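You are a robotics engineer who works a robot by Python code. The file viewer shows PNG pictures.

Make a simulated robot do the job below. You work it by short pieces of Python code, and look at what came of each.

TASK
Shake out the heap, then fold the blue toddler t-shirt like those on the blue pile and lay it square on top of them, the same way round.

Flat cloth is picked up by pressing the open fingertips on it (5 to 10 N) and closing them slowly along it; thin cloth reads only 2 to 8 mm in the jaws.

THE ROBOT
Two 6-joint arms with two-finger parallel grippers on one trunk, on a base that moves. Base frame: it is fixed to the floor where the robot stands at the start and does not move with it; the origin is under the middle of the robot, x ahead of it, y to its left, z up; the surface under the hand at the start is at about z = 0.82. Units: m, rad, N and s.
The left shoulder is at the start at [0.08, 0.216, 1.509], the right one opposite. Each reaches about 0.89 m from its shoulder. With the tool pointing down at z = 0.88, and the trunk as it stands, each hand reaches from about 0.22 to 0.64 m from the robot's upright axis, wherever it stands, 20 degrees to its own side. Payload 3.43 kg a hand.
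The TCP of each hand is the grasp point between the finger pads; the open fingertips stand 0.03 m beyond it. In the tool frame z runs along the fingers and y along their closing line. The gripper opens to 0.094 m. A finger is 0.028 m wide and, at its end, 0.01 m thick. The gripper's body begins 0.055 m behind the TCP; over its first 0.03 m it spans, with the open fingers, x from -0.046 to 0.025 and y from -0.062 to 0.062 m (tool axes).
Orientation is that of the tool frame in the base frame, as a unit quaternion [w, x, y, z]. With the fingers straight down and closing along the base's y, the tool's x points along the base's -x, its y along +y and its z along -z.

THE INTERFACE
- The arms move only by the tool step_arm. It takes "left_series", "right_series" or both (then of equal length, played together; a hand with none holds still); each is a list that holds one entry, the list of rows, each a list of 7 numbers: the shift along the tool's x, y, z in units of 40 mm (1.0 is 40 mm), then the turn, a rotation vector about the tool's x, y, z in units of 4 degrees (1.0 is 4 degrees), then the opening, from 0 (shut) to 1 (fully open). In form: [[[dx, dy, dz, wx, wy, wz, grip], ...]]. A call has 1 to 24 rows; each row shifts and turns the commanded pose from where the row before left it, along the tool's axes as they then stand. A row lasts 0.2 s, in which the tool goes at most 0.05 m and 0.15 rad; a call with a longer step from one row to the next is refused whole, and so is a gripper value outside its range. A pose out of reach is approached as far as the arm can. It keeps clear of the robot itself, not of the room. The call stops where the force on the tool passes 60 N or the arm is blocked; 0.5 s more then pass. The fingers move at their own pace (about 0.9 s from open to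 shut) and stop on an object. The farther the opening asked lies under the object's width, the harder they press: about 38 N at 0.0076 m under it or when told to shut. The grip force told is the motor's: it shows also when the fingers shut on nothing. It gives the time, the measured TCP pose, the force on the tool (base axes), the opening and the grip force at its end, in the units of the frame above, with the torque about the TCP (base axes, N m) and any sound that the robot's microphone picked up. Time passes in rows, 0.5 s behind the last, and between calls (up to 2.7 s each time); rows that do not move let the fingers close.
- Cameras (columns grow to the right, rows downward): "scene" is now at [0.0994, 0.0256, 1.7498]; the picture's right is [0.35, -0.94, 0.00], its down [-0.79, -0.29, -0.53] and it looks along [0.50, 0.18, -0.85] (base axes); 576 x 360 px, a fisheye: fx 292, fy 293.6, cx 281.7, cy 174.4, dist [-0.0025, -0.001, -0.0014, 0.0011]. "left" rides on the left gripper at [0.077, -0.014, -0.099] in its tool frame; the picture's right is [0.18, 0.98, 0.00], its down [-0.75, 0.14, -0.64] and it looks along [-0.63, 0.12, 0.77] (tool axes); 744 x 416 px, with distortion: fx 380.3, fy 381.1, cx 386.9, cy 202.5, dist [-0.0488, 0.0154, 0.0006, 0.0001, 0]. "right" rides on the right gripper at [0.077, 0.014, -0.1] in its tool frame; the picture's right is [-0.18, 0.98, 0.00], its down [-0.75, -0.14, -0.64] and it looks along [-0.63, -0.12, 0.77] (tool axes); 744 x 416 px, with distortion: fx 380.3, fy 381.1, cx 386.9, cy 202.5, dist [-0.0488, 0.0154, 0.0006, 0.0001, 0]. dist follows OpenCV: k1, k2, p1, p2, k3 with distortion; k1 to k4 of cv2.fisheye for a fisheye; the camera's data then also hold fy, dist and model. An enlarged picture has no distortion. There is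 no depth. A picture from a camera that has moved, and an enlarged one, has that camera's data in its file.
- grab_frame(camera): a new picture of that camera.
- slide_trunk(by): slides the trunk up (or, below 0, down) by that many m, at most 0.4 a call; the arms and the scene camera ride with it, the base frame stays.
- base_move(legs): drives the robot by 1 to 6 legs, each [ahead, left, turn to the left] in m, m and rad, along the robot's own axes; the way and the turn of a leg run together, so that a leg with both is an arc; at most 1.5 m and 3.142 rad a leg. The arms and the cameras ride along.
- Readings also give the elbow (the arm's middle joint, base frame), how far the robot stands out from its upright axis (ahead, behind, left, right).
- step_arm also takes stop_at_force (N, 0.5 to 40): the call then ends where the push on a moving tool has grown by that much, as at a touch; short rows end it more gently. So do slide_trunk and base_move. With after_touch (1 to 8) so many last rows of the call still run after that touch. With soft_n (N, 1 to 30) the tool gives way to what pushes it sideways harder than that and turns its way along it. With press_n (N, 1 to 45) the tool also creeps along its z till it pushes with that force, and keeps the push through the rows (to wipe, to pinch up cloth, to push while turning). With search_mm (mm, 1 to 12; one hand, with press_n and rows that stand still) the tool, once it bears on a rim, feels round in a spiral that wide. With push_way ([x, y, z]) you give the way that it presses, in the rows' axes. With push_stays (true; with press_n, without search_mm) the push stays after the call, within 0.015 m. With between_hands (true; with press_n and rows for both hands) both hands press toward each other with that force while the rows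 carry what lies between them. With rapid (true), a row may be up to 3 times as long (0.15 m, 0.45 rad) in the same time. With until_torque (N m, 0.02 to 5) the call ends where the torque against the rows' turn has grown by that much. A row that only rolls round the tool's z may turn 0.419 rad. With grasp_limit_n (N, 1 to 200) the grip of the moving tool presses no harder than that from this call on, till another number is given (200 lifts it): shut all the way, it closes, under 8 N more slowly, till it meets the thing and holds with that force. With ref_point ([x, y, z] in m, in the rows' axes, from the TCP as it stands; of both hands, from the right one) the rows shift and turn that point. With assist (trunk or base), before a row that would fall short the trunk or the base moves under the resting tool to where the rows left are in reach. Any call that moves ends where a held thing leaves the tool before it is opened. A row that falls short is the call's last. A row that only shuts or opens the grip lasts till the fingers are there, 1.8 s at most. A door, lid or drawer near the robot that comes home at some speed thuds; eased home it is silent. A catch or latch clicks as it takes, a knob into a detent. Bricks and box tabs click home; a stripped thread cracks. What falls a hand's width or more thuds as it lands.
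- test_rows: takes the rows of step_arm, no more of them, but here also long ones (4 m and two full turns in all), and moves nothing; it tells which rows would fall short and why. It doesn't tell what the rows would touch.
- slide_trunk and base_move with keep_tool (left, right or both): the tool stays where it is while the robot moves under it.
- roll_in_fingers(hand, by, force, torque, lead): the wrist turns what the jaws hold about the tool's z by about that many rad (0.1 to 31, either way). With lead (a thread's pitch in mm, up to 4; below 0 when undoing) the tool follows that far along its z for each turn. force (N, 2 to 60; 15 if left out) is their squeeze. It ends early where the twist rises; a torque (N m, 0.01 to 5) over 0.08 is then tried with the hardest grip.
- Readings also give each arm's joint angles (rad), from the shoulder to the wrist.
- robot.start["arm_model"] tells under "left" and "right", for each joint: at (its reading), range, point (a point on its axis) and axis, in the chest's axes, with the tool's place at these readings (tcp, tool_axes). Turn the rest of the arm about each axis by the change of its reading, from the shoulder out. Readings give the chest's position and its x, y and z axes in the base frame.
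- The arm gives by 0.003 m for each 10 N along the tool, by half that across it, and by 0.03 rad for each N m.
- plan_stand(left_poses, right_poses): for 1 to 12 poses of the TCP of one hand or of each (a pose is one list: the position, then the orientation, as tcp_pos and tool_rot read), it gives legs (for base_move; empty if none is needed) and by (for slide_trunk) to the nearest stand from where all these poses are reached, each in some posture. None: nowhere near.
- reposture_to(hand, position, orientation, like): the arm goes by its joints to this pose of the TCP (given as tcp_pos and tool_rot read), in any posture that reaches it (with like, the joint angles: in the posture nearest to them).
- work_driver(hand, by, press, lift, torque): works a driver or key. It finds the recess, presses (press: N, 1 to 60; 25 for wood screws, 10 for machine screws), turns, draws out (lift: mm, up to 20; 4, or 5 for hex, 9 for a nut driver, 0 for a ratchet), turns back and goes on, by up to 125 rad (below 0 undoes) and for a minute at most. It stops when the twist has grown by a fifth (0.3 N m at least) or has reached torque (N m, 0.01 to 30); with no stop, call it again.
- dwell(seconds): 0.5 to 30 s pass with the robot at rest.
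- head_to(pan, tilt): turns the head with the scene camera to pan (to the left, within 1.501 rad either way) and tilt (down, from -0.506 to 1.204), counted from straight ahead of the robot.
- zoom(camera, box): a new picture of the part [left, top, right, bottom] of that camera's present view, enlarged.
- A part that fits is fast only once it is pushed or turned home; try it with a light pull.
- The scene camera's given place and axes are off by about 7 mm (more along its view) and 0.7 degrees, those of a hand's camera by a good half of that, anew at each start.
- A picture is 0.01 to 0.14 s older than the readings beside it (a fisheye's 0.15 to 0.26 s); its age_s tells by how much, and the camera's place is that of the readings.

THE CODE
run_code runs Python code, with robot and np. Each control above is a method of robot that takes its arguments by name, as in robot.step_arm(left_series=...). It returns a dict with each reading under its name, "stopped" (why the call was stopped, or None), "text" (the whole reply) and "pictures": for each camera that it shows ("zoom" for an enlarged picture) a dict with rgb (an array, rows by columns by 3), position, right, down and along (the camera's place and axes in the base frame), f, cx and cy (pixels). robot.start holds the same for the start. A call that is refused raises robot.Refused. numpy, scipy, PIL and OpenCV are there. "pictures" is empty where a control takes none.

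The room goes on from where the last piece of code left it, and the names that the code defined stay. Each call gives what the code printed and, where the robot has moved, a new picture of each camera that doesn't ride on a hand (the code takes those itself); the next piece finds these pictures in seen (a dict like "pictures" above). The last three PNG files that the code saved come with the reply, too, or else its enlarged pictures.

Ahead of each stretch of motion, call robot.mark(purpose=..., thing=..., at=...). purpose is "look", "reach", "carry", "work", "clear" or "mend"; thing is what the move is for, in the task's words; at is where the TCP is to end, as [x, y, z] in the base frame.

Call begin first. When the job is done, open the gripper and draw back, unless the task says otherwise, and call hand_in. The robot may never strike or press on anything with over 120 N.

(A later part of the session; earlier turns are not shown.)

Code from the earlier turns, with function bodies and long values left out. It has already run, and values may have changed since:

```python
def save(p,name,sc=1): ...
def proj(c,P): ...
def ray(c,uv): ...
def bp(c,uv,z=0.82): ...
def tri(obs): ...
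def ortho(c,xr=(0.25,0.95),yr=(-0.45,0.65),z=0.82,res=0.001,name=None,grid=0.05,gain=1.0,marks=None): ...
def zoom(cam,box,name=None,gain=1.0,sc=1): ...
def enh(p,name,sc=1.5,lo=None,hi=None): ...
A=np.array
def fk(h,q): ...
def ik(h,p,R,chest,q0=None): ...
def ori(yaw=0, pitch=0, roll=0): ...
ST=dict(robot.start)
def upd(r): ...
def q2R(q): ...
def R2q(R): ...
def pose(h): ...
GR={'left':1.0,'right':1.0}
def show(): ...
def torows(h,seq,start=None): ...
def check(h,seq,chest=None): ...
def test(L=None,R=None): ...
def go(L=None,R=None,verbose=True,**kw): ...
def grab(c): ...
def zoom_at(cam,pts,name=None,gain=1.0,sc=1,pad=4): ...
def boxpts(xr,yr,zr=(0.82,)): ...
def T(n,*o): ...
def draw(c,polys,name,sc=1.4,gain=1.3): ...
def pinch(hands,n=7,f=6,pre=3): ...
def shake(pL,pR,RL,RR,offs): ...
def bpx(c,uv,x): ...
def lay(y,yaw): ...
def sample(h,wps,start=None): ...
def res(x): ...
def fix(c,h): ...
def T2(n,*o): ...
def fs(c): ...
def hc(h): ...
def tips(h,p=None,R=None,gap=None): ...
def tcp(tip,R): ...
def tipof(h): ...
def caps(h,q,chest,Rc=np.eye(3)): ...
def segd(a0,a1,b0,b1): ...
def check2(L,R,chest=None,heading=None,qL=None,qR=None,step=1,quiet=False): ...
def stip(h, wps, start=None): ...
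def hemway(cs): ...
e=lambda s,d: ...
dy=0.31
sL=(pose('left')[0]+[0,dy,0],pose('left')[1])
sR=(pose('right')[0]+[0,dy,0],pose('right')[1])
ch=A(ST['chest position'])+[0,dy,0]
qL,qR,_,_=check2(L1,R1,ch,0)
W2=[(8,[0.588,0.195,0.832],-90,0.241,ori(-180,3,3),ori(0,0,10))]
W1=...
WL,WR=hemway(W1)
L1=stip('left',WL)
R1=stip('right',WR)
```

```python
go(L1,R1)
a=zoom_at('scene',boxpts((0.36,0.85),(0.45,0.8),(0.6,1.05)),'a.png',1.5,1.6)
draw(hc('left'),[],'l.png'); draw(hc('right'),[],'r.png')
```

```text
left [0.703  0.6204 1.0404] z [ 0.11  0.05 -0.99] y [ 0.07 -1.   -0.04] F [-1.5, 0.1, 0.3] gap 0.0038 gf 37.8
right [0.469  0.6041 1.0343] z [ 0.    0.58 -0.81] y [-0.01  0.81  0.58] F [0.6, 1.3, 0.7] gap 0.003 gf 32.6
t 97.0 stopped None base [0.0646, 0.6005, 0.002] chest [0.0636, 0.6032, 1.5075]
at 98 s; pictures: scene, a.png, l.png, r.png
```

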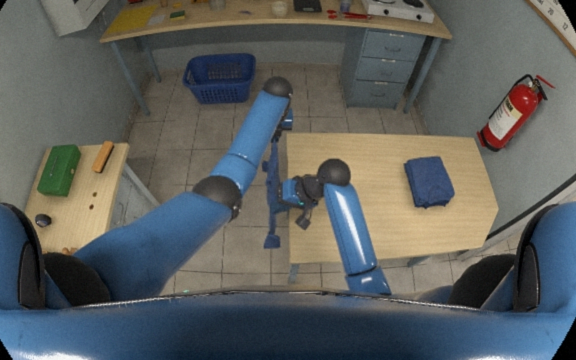

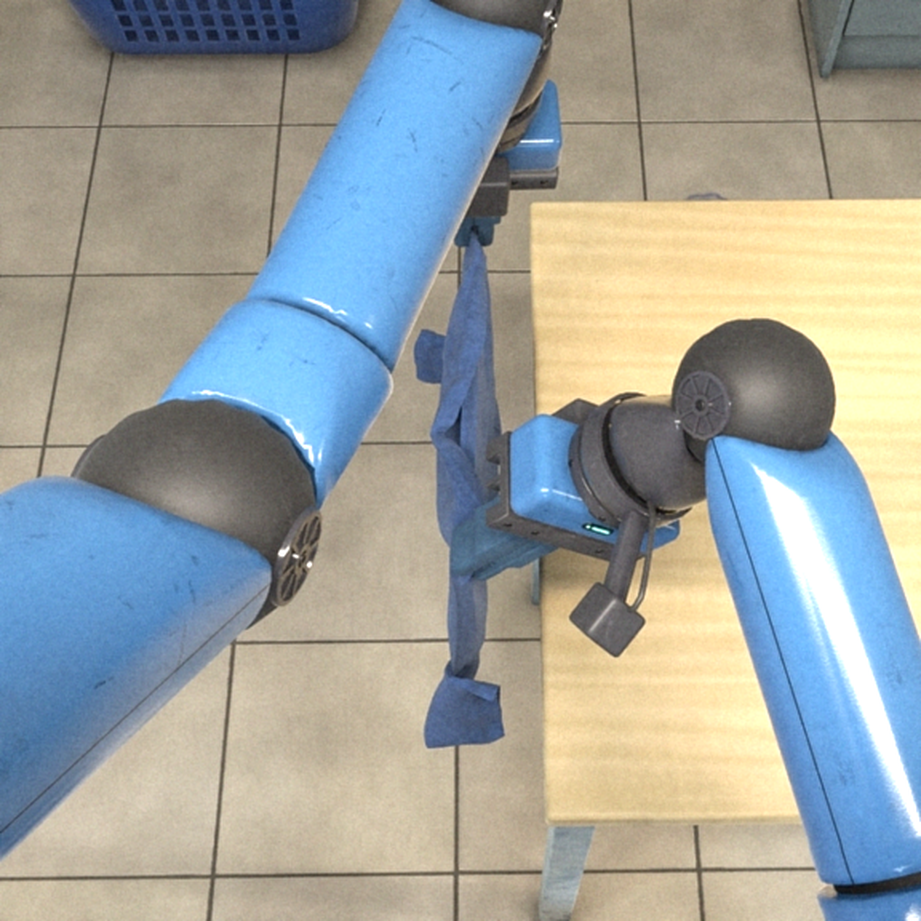

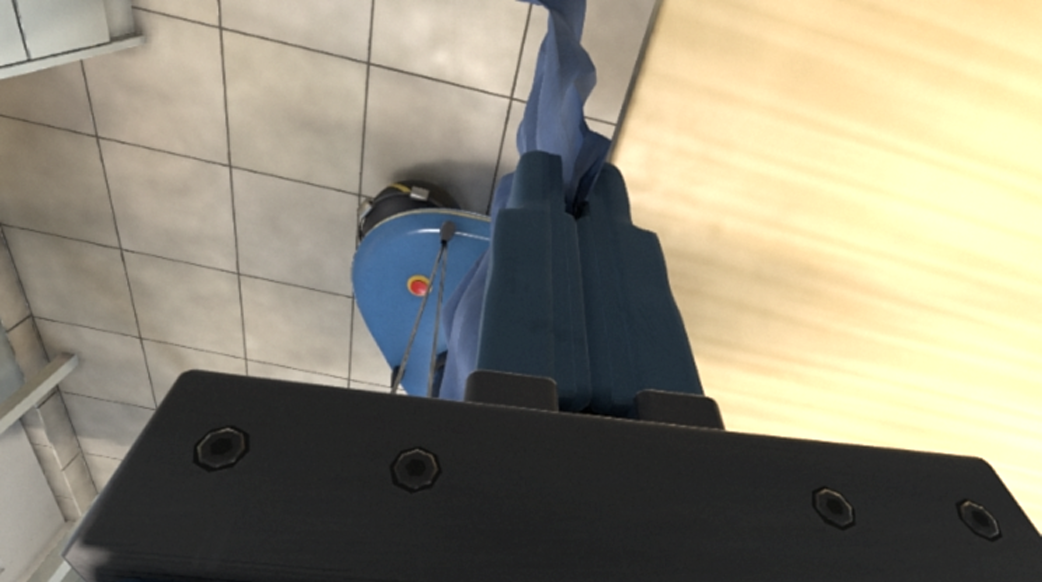

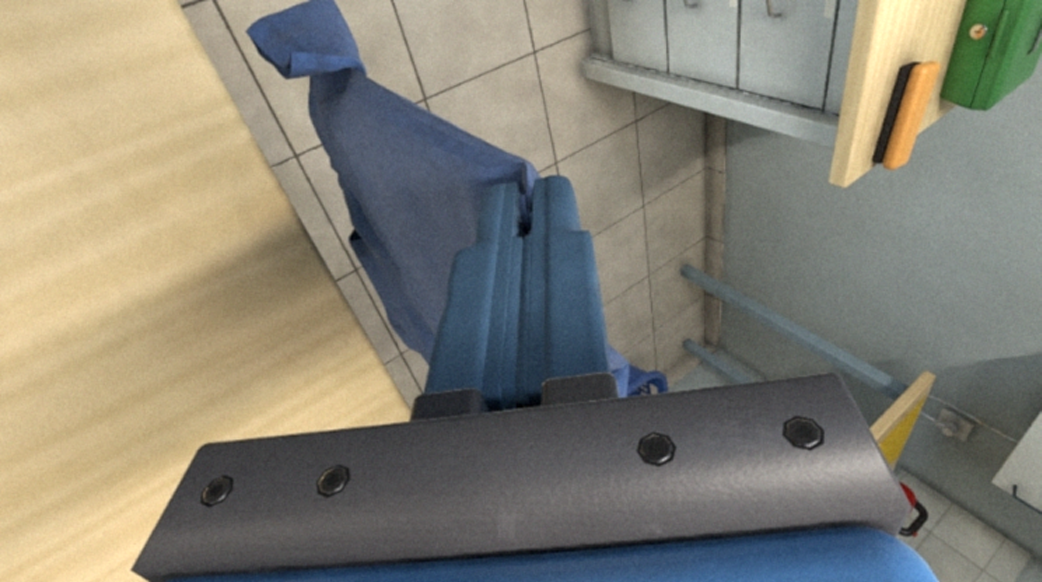

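```python
robot.mark(purpose='work',thing='draw the t-shirt face down onto the table',at=[0.707,0.195,0.862])
r=upd(robot.slide_trunk(by=-0.15)); show()
r=upd(robot.base_move(legs=[[0.0,-0.355,0.0]])); show()
a=zoom_at('scene',boxpts((0.34,0.86),(0.12,0.66)),'a.png',1.4,1.7)
draw(hc('left'),[],'l.png'); draw(hc('right'),[],'r.png')
```

```text
left [0.7029 0.6203 0.8911] z [ 0.11  0.05 -0.99] y [ 0.07 -1.   -0.04] F [-1.2, -0.9, 0.8] gap 0.0038 gf 38.0
right [0.4689 0.6044 0.8851] z [-0.    0.58 -0.81] y [-0.    0.81  0.58] F [1.6, 0.8, -0.3] gap 0.003 gf 32.0
t 100.5 stopped None base [0.0646, 0.6005, 0.002] chest [0.0626, 0.6032, 1.3579]
left [0.7035 0.2667 0.8905] z [ 0.11  0.05 -0.99] y [ 0.07 -1.   -0.05] F [-1.2, -0.1, 1.3] gap 0.0038 gf 37.9
right [0.4696 0.2503 0.8845] z [-0.    0.59 -0.81] y [-0.01  0.81  0.59] F [2.0, 1.1, -0.5] gap 0.003 gf 32.4
t 102.8 stopped None base [0.0635, 0.2489, 0.002] chest [0.0635, 0.2473, 1.3578]
at 104 s; pictures: scene, a.png, l.png, r.png
```

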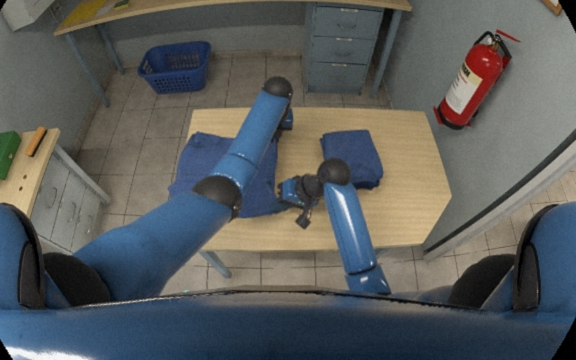

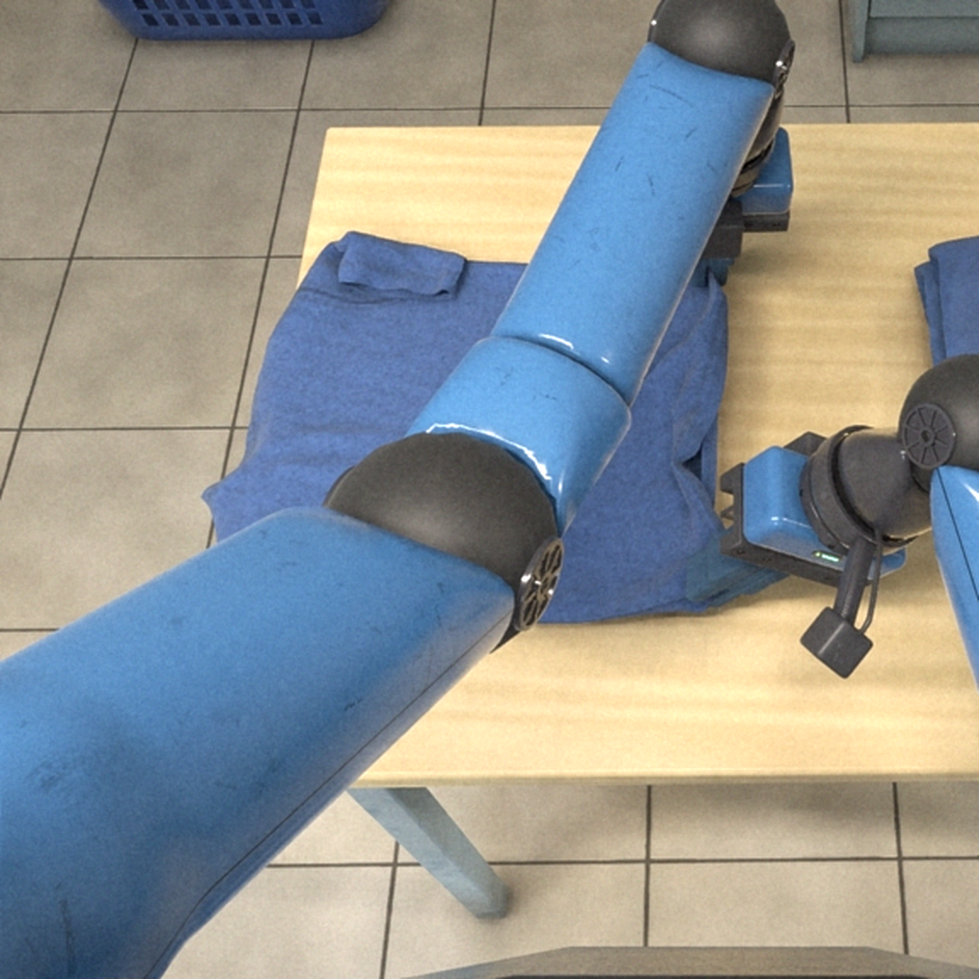

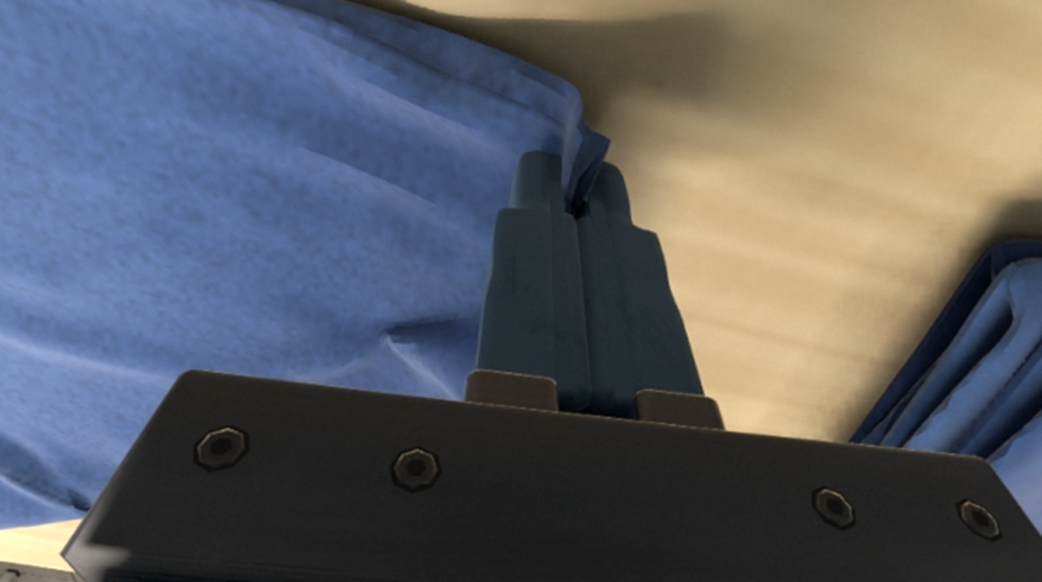

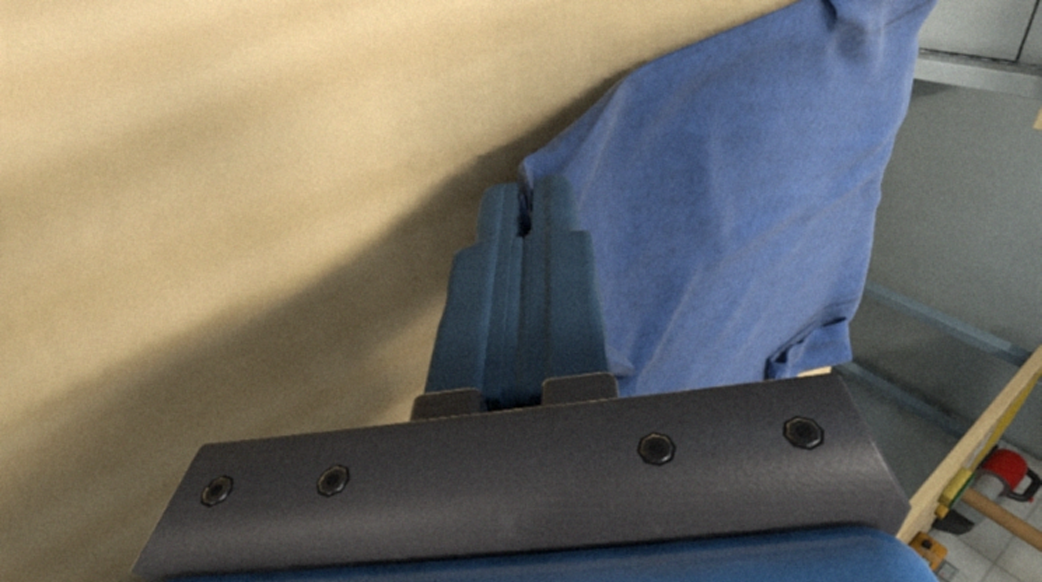

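```python
W2=[(8,[0.588,0.198,0.829],-90,0.243,ori(-180,6,3),ori(0,0,8))]
WL,WR=hemway(W2); L2=stip('left',WL); R2=stip('right',WR)
check2(L2,R2); test(L2,R2)
go(L2,R2)
a=zoom_at('scene',boxpts((0.34,0.86),(0.12,0.66)),'a.png',1.4,1.7)
draw(hc('left'),[],'l.png'); draw(hc('right'),[],'r.png')
```

```text
n 8 step 0.013 turn 0.061 dq 0.08 bad [] clear (0.03, 7, 'fore', 'fore') qL [-0.48  0.89  0.    0.5  -0.09 -1.32 -2.65] qR [-0.39 -0.    0.    1.9   0.13 -1.84  0.43]
every row is in reach
left [0.7059 0.1981 0.8588] z [ 0.11  0.05 -0.99] y [ 0.   -1.   -0.05] F [-1.9, 0.7, 0.5] gap 0.0038 gf 37.6
right [0.4672 0.1962 0.8596] z [ 0.    0.14 -0.99] y [-0.    0.99  0.14] F [1.3, 1.6, 0.0] gap 0.003 gf 31.9
t 105.7 stopped None base [0.0635, 0.2489, 0.002] chest [0.0636, 0.2508, 1.3578]
at 106 s; pictures: scene, a.png, l.png, r.png
```

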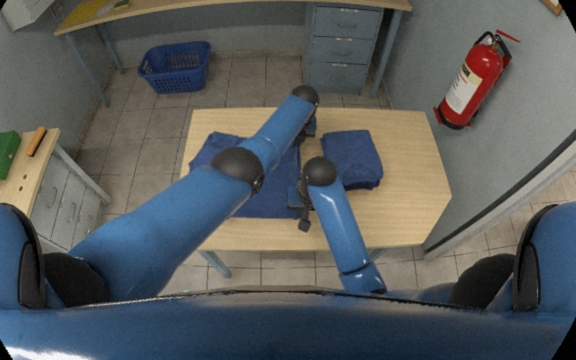

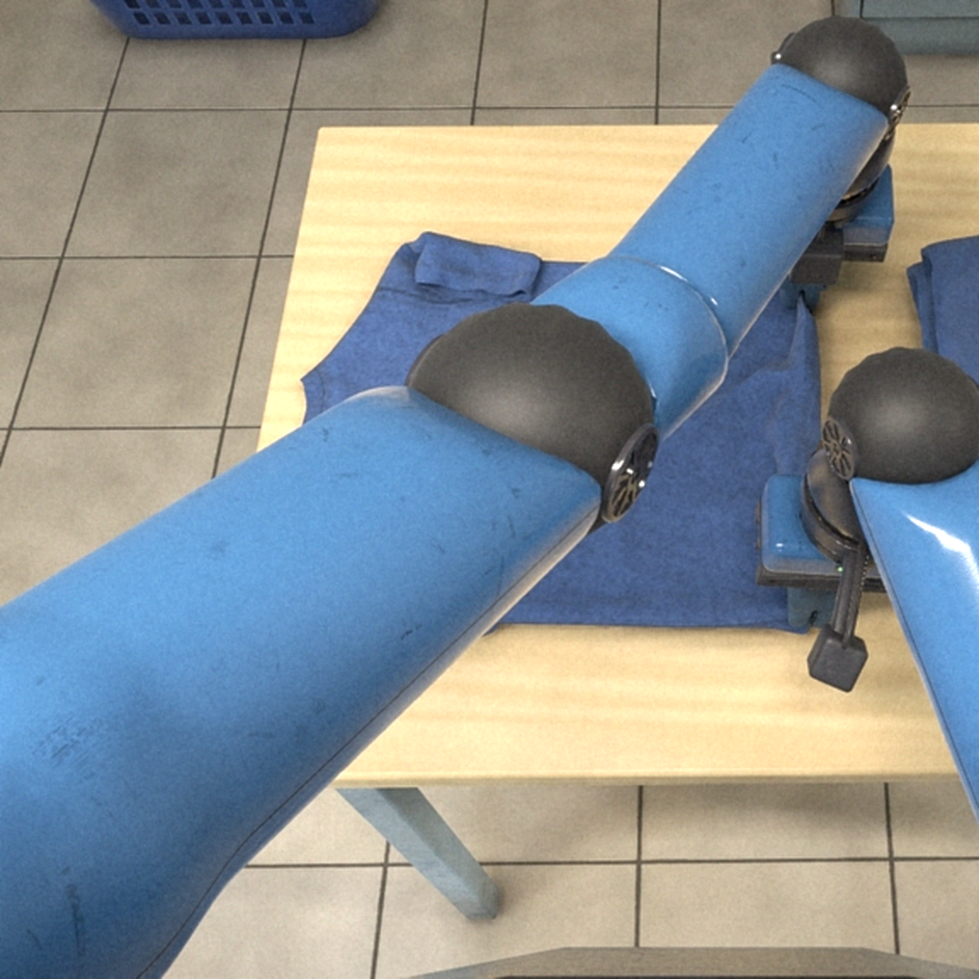

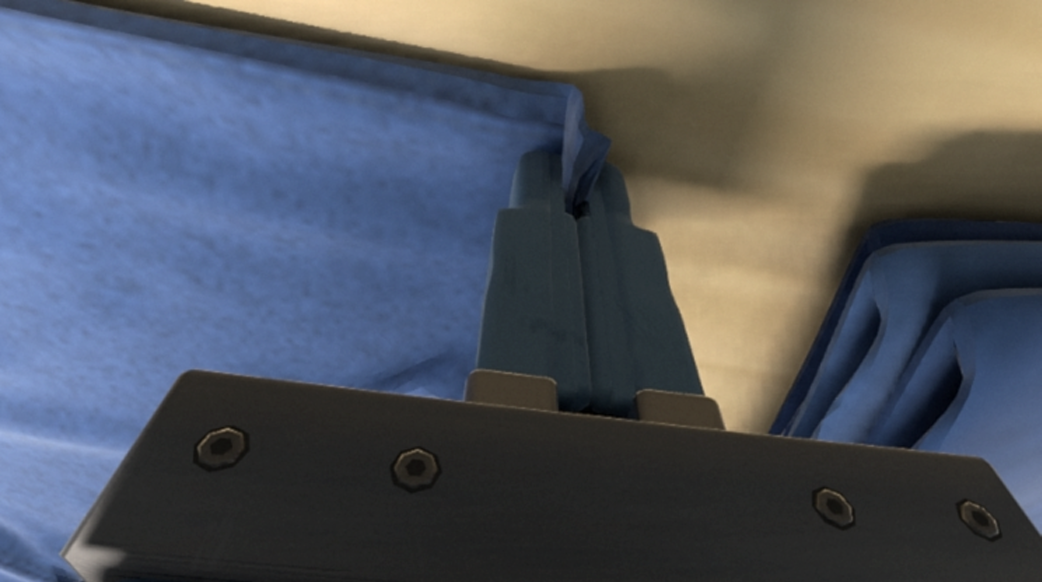

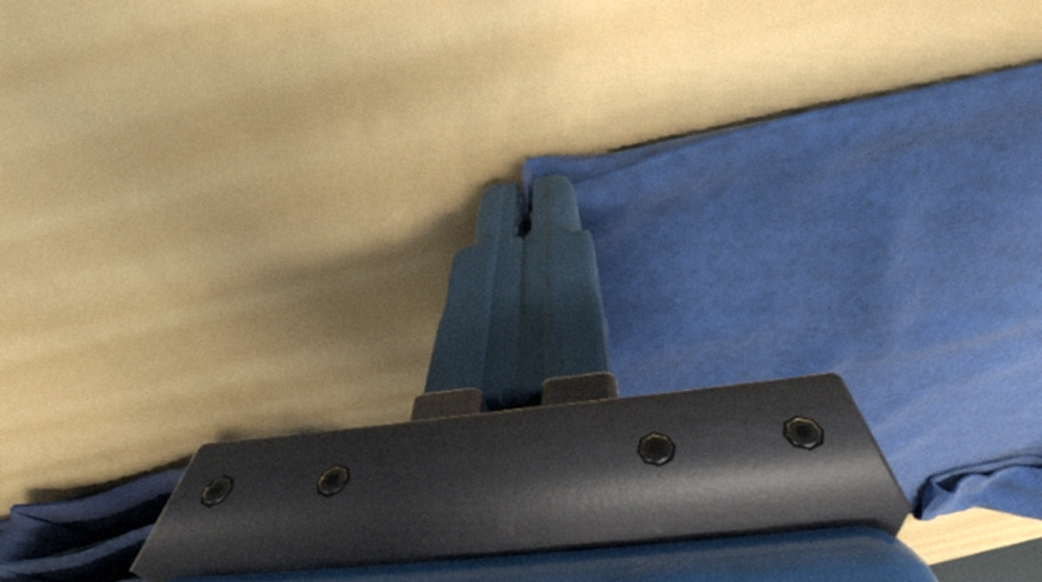

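```python
robot.mark(purpose='clear',thing='hem of the t-shirt',at=[0.47,0.58,1.0])
L=stip('left',[(3,[0.709,0.196,0.830],None,0.35),(3,[0.705,0.180,0.852],None,0.35)])
R=stip('right',[(3,[0.467,0.198,0.830],None,0.35),(3,[0.467,0.182,0.852],None,0.35)])
check2(L,R); go(L,R)
r=upd(robot.slide_trunk(by=0.13)); show()
L=stip('left',[(6,[0.62,0.38,0.975],ori(-138,3,0),0.5),(7,[0.48,0.60,0.955],ori(-90,0,0),0.58)])
R=stip('right',[(13,[0.44,0.135,0.955],ori(90,0,0),0.58)])
check2(L,R); go(L,R)
Z6=fs(zoom_at('scene',boxpts((0.35,0.83),(0.12,0.6)),'a.png',1.4,1.7))
ortho(Z6,xr=(0.34,0.84),yr=(0.1,0.6),z=0.824,res=0.0005,name='o.png',gain=1.5)
```

```text
n 6 step 0.012 turn 0.000 dq 0.05 bad [] clear (0.028, 5, 'fore', 'fore') qL [-0.51  0.88  0.    0.59 -0.1  -1.4  -2.62] qR [-0.34 -0.01  0.    1.98  0.14 -1.92  0.39]
left [0.7024 0.1784 0.882 ] z [ 0.11  0.05 -0.99] y [ 0.   -1.   -0.05] F [-0.6, 0.7, 0.8] gap 0.033 gf 0.1
right [0.466  0.1769 0.8814] z [ 0.    0.13 -0.99] y [-0.    0.99  0.13] F [-0.6, 1.7, -1.0] gap 0.0331 gf 0.1
t 107.8 stopped None base [0.0635, 0.2489, 0.002] chest [0.0635, 0.2506, 1.3578]
left [0.7026 0.1787 1.0115] z [ 0.11  0.05 -0.99] y [ 0.   -1.   -0.05] F [0.3, -0.4, 1.4] gap 0.033 gf 0.0
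right [0.4654 0.1771 1.0106] z [ 0.    0.13 -0.99] y [-0.    0.99  0.13] F [0.0, 1.2, -0.6] gap 0.0331 gf 0.1
t 109.9 stopped None base [0.0635, 0.2489, 0.002] chest [0.0636, 0.2505, 1.4875]
n 13 step 0.046 turn 0.123 dq 0.19 bad [] clear (0.034, 0, 'fore', 'fore') qL [ 0.38  0.03  0.    1.85  0.   -1.89 -1.95] qR [-0.32 -0.1   0.    2.   -0.   -1.9  -1.25]
left [0.4802 0.6008 0.987 ] z [-0.  0. -1.] y [ 1.  0. -0.] F [-0.1, -0.3, 0.6] gap 0.0544 gf 0.1
right [0.4403 0.1362 0.9849] z [-0.  0. -1.] y [-1. -0.  0.] F [0.8, 0.4, 0.3] gap 0.053 gf 0.1
t 112.9 stopped None base [0.0635, 0.2489, 0.002] chest [0.0631, 0.2511, 1.4875]
at 113 s; pictures: scene, a.png, o.png
```

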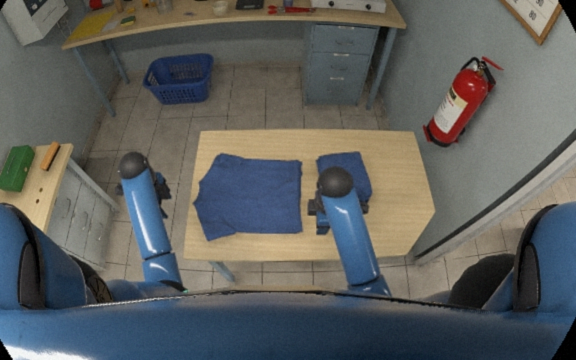

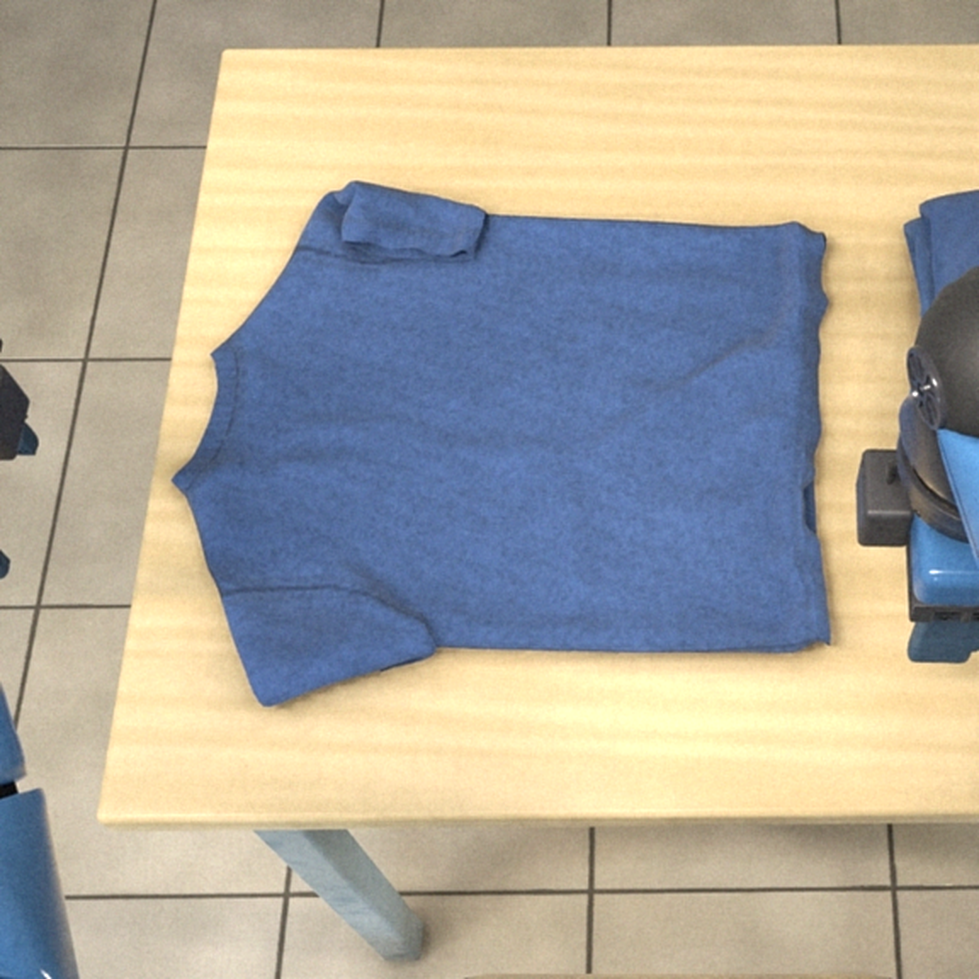

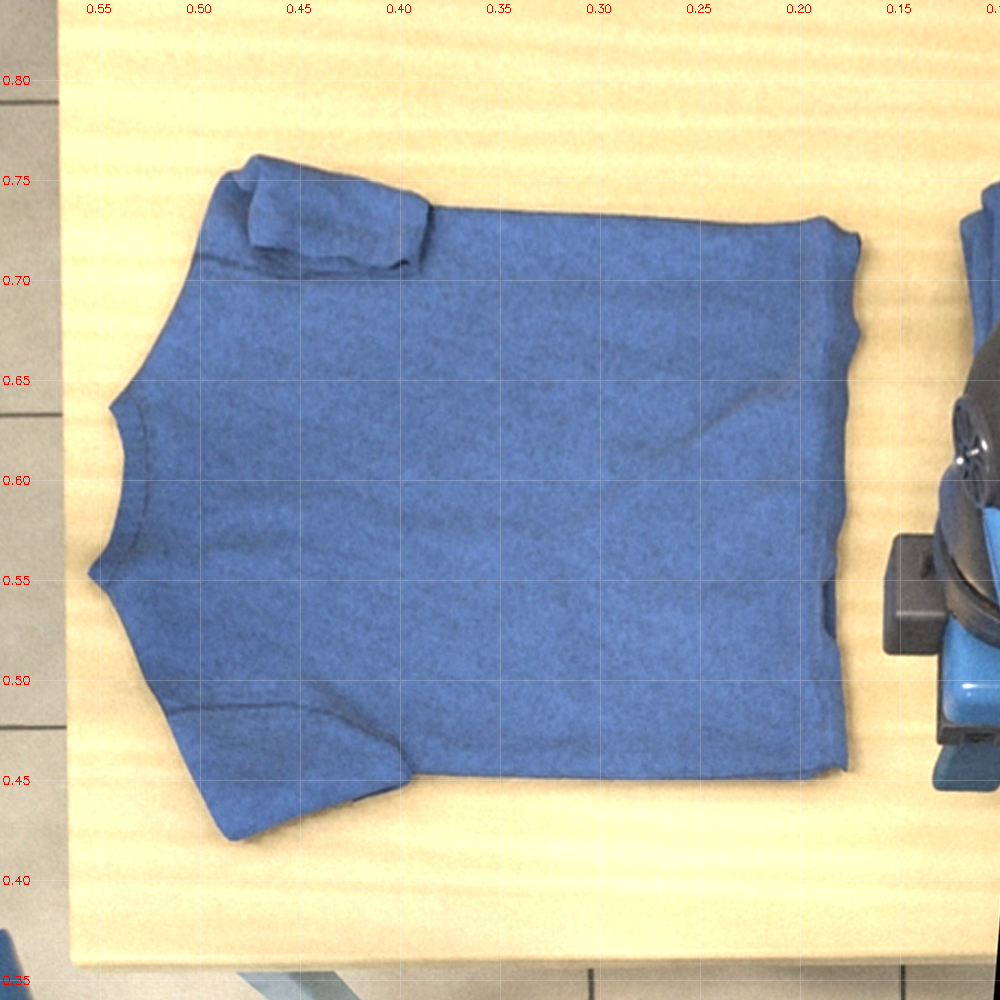

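```python
a=fs(zoom_at('scene',boxpts((0.40,0.52),(0.37,0.53)),'a.png',1.5,1.5))
b=fs(zoom_at('scene',boxpts((0.67,0.79),(0.37,0.53)),'b.png',1.5,1.5))
L6=hc('left'); draw(L6,[],'l.png',1.6,1.2)
```

```text
at 113 s; pictures: a.png, b.png, l.png
```

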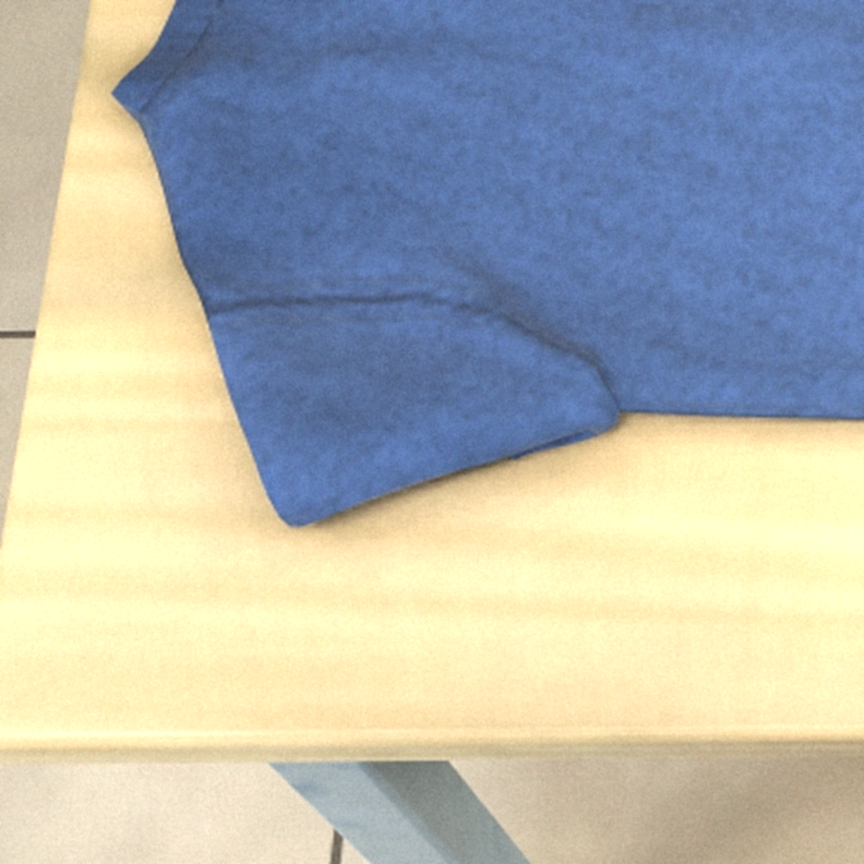

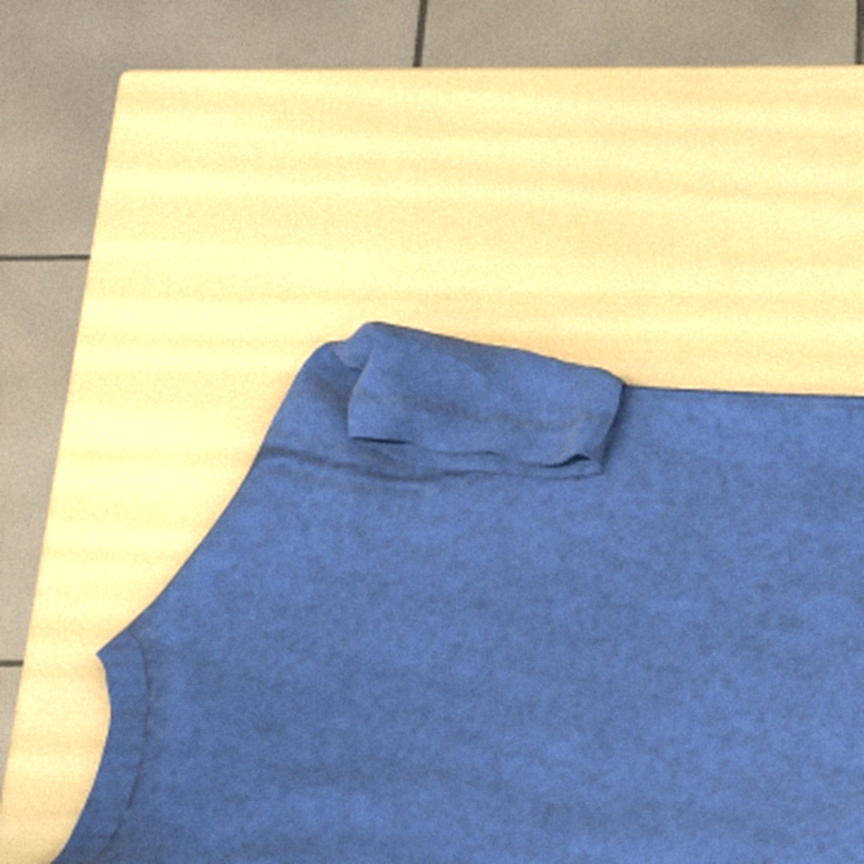

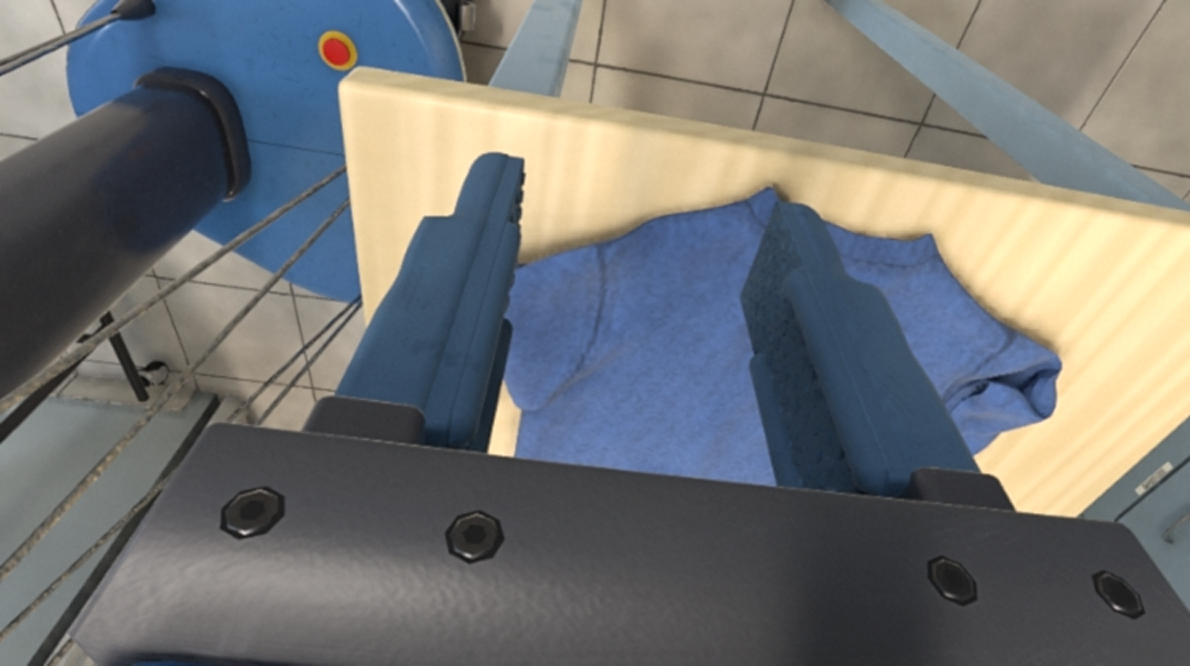

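```python
ZT=0.8225  # fingertip height on the table
oL=ori(-90); oR=ori(90)
tL=A([0.4355,0.467,ZT]); tR=A([0.459,0.192,ZT])
robot.mark(purpose='reach',thing='near sleeve and near hem corner of the t-shirt',at=list(tL+[0,0,0.03]))
L=stip('left',[(5,[0.445,0.49,0.895],oL,0.5),(3,tL+[0,0,0.035],oL,0.46)])
R=stip('right',[(5,[0.455,0.182,0.895],oR,0.45),(3,tR+[0,0,0.035],oR,0.40)])
check2(L,R); go(L,R)
Lc=hc('left'); Rc=hc('right')
draw(Lc,tips('left',tcp(tL,oL)),'l.png'); draw(Rc,tips('right',tcp(tR,oR)),'r.png')
```

```text
n 8 step 0.033 turn 0.001 dq 0.08 bad [] clear (0.142, 7, 'box', 'box') qL [-0.   -0.17  0.    1.76 -0.   -1.59 -1.57] qR [-0.46 -0.01  0.    1.59  0.   -1.58 -1.11]
left [0.4349 0.4668 0.887 ] z [ 0.  0. -1.] y [ 1.   -0.01 -0.  ] F [-0.3, 0.3, 1.7] gap 0.0434 gf 0.0
right [0.4597 0.1915 0.888 ] z [-0. -0. -1.] y [-1.    0.01  0.  ] F [-2.1, 0.1, 0.5] gap 0.0389 gf 0.1
t 115.1 stopped None base [0.0635, 0.2489, 0.002] chest [0.0633, 0.2508, 1.4875]
at 115 s; pictures: scene, l.png, r.png
```

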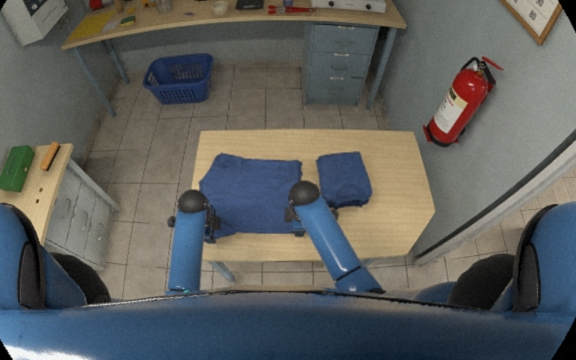

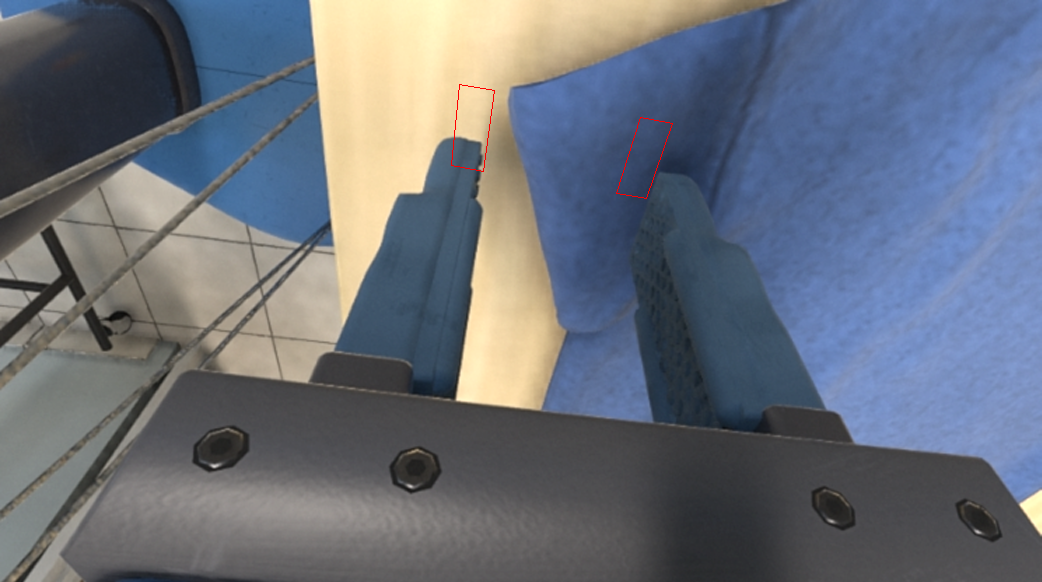

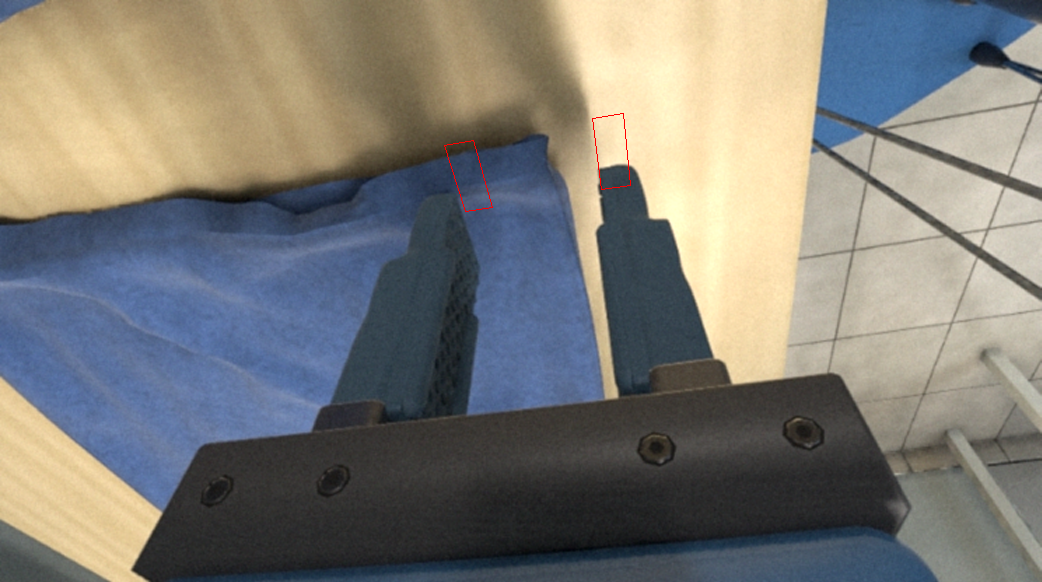

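```python
print('sleeve corner',bp(Lc,A((511,88))/1.4,0.828),'edge',bp(Lc,A((524,165))/1.4,0.828),'armpit',bp(Lc,A((565,332))/1.4,0.825))
print('hem edge',bp(Rc,A((566,185))/1.4,0.824),bp(Rc,A((603,398))/1.4,0.824),'corner',bp(Rc,A((547,135))/1.4,0.828))
tL=A([0.4335,0.466,ZT]); tR=A([0.461,0.195,ZT])
L=stip('left',[(2,tL+[0,0,0.016],oL,None),(2,tL+[0,0,0.005],oL,None)])
R=stip('right',[(2,tR+[0,0,0.015],oR,None),(2,tR+[0,0,0.003],oR,None)])
go(L,R)
def pinch2(spec,f=6,pre=2,n=5,frac=1.0):
    # spec: hand -> world direction in which the hand shifts while closing (toward the finger that is to stand still)
    kw={}
    for h,d in spec.items():
        g=GR[h]; p,R=pose(h); gs=list(np.linspace(g,0.135,n+1)[1:])+[0.0]; rows=[[0,0,0,0,0,0,g]]*pre; gp=g
        sgn=0 if d is None else float(np.sign(R[:,1]@A(d,float)))
        for x in gs:
            dy=(gp-max(x,0.045))*0.094/2*frac; gp=x
            rows=rows+[[0,sgn*dy/0.04,0,0,0,0,float(x)]]
        kw[h+'_series']=[rows+[[0,0,0,0,0,0,0]]*2]; GR[h]=0
    r=upd(robot.step_arm(press_n=f,**kw)); show(); return r
r=pinch2({'left':[1,0,0],'right':[1,0,0]})
draw(hc('left'),[],'l.png'); draw(hc('right'),[],'r.png')
Z7=fs(zoom_at('scene',boxpts((0.35,0.83),(0.12,0.6))))
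ortho(Z7,xr=(0.34,0.84),yr=(0.1,0.6),z=0.824,res=0.0005,name='o.png',gain=1.5)
```

```text
sleeve corner [0.4187 0.4836 0.828 ] edge [0.4259 0.4612 0.828 ] armpit [0.4531 0.3911 0.825 ]
hem edge [0.4511 0.2004 0.824 ] [0.4522 0.3174 0.824 ] corner [0.4539 0.1796 0.828 ]
left [0.4341 0.466  0.8583] z [ 0.  0. -1.] y [1. 0. 0.] F [-0.7, 0.2, 1.6] gap 0.0434 gf 0.0
right [0.4611 0.195  0.8555] z [ 0. -0. -1.] y [-1.    0.01 -0.  ] F [0.1, 0.4, 1.2] gap 0.0389 gf 0.2
t 116.4 stopped None base [0.0635, 0.2489, 0.002] chest [0.0633, 0.2507, 1.4875]
left [0.4522 0.4657 0.8552] z [ 0.  0. -1.] y [1. 0. 0.] F [-1.1, 1.6, 6.2] gap 0.005 gf 10.0
right [0.4771 0.1949 0.8526] z [ 0. -0. -1.] y [-1. -0. -0.] F [-2.5, -0.6, 5.7] gap 0.0034 gf 3.5
t 118.5 stopped None base [0.0635, 0.2489, 0.002] chest [0.0616, 0.2505, 1.4876]
at 119 s; pictures: scene, l.png, r.png, o.png
```

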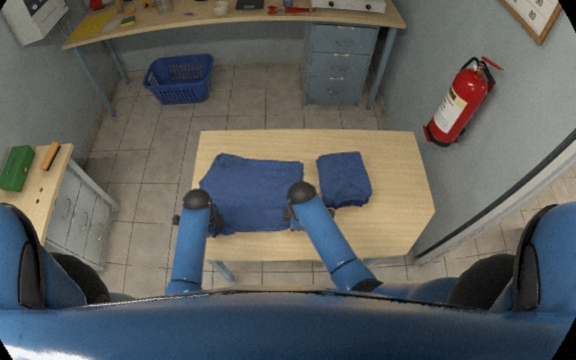

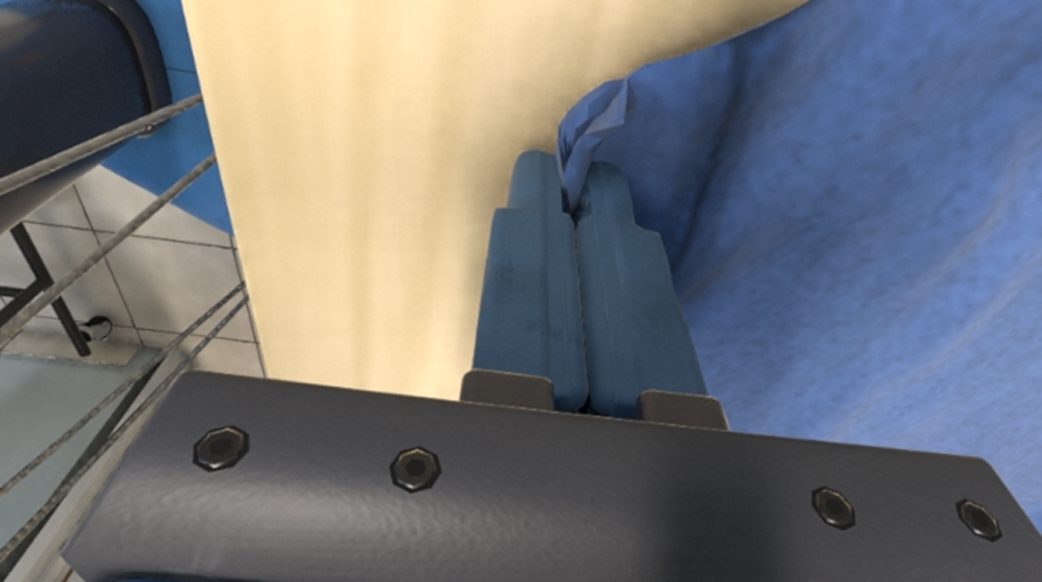

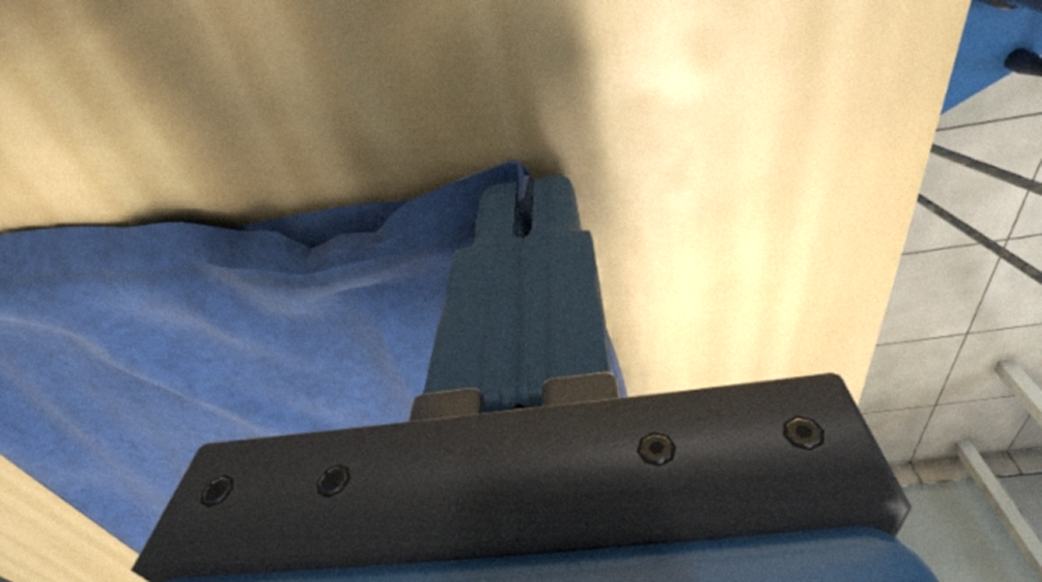

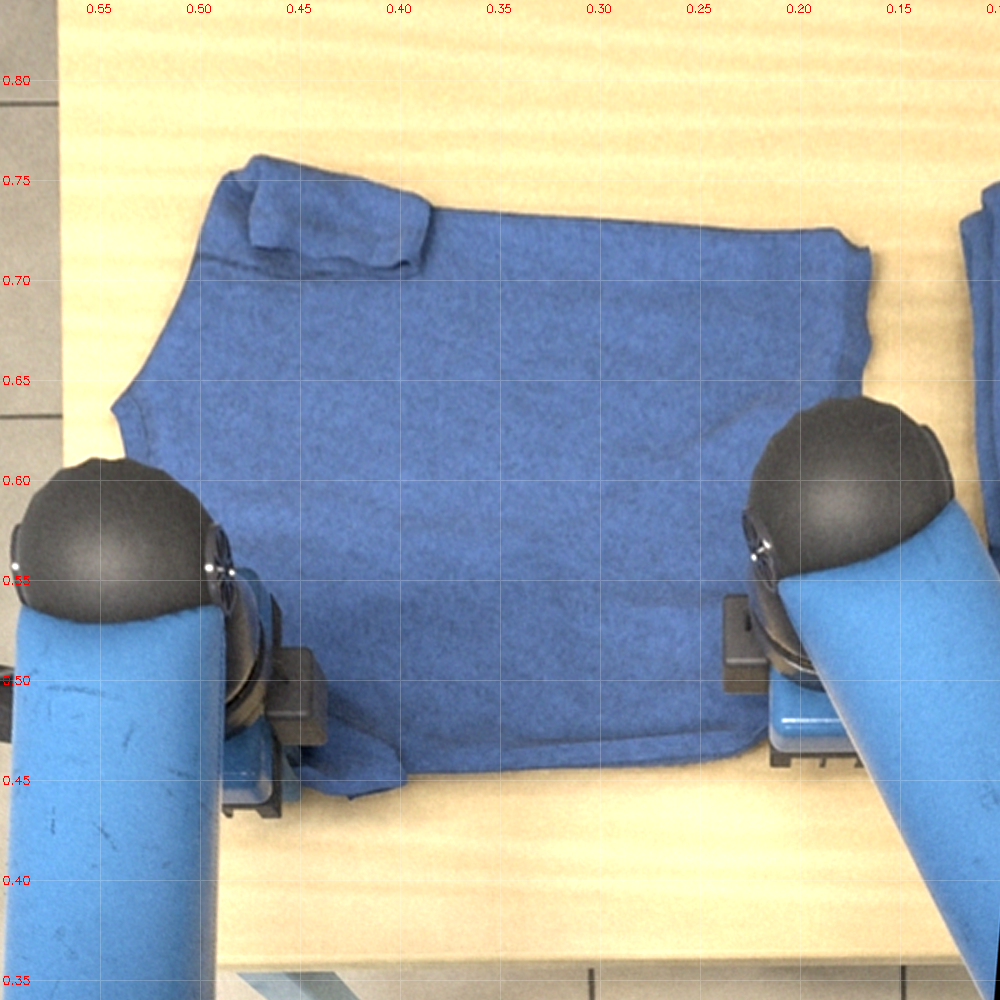

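```python
robot.mark(purpose='work',thing='fold the near side of the t-shirt onto its back',at=[0.576,0.467,0.863])
L=stip('left',[(1,None,None,0),(3,[0.468,0.467,0.860],ori(-90,-5),0),(3,[0.507,0.468,0.877],ori(-90,-13),0),(3,[0.545,0.468,0.862],ori(-90,-21),0),(3,[0.564,0.467,0.837],ori(-90,-26),0)])
R=stip('right',[(1,None,None,0),(3,[0.484,0.195,0.841],ori(90,-5),0),(3,[0.502,0.194,0.850],ori(90,-13),0),(3,[0.519,0.194,0.844],ori(90,-21),0),(3,[0.528,0.194,0.835],ori(90,-26),0)])
_,_,bad,_=check2(L,R); test(L,R)
if not bad:
    go(L,R)
    draw(hc('left'),[],'l.png'); draw(hc('right'),[],'r.png')
    Z7=fs(zoom_at('scene',boxpts((0.35,0.83),(0.12,0.6))))
    ortho(Z7,xr=(0.34,0.84),yr=(0.1,0.6),z=0.826,res=0.0005,name='o.png',gain=1.5)
```

```text
n 13 step 0.017 turn 0.047 dq 0.37 bad [('l', 12, 0.001)] clear (0.138, 0, 'box', 'box') qL [-0.    0.77  0.    0.22 -0.   -1.44 -1.57] qR [-0.31  0.63  0.    0.49  0.14 -1.55 -1.29]
every row is in reach
at 119 s; pictures: scene
```

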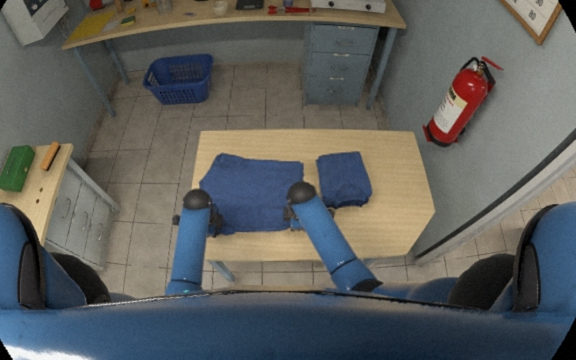

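```python
L=stip('left',[(1,None,None,0),(3,[0.468,0.467,0.860],ori(-90,-3),0),(3,[0.507,0.468,0.877],ori(-90,-8),0),(3,[0.545,0.468,0.862],ori(-90,-12),0),(3,[0.564,0.467,0.837],ori(-90,-15),0)])
R=stip('right',[(1,None,None,0),(3,[0.484,0.195,0.841],ori(90,-4),0),(3,[0.502,0.194,0.850],ori(90,-11),0),(3,[0.519,0.194,0.844],ori(90,-17),0),(3,[0.528,0.194,0.835],ori(90,-21),0)])
_,_,bad,_=check2(L,R)
if not bad:
    go(L,R)
    draw(hc('left'),[],'l.png'); draw(hc('right'),[],'r.png')
    Z7=fs(zoom_at('scene',boxpts((0.35,0.83),(0.12,0.6))))
    ortho(Z7,xr=(0.34,0.84),yr=(0.1,0.6),z=0.826,res=0.0005,name='o.png',gain=1.5)
```

```text
n 13 step 0.016 turn 0.041 dq 0.11 bad [] clear (0.138, 0, 'box', 'box') qL [-0.    0.43  0.    0.91 -0.   -1.6  -1.57] qR [-0.32  0.5   0.    0.76  0.12 -1.61 -1.26]
left [0.5731 0.468  0.8641] z [-0.26 -0.01 -0.97] y [ 0.97 -0.   -0.26] F [-0.1, -0.7, 0.6] gap 0.005 gf 9.2
right [0.5391 0.1938 0.8606] z [-0.36 -0.   -0.93] y [-0.93  0.    0.36] F [-1.3, -0.4, 2.0] gap 0.0026 gf 37.9
t 121.8 stopped None base [0.0635, 0.2489, 0.002] chest [0.0637, 0.2507, 1.4875]
at 122 s; pictures: scene, l.png, r.png, o.png
```

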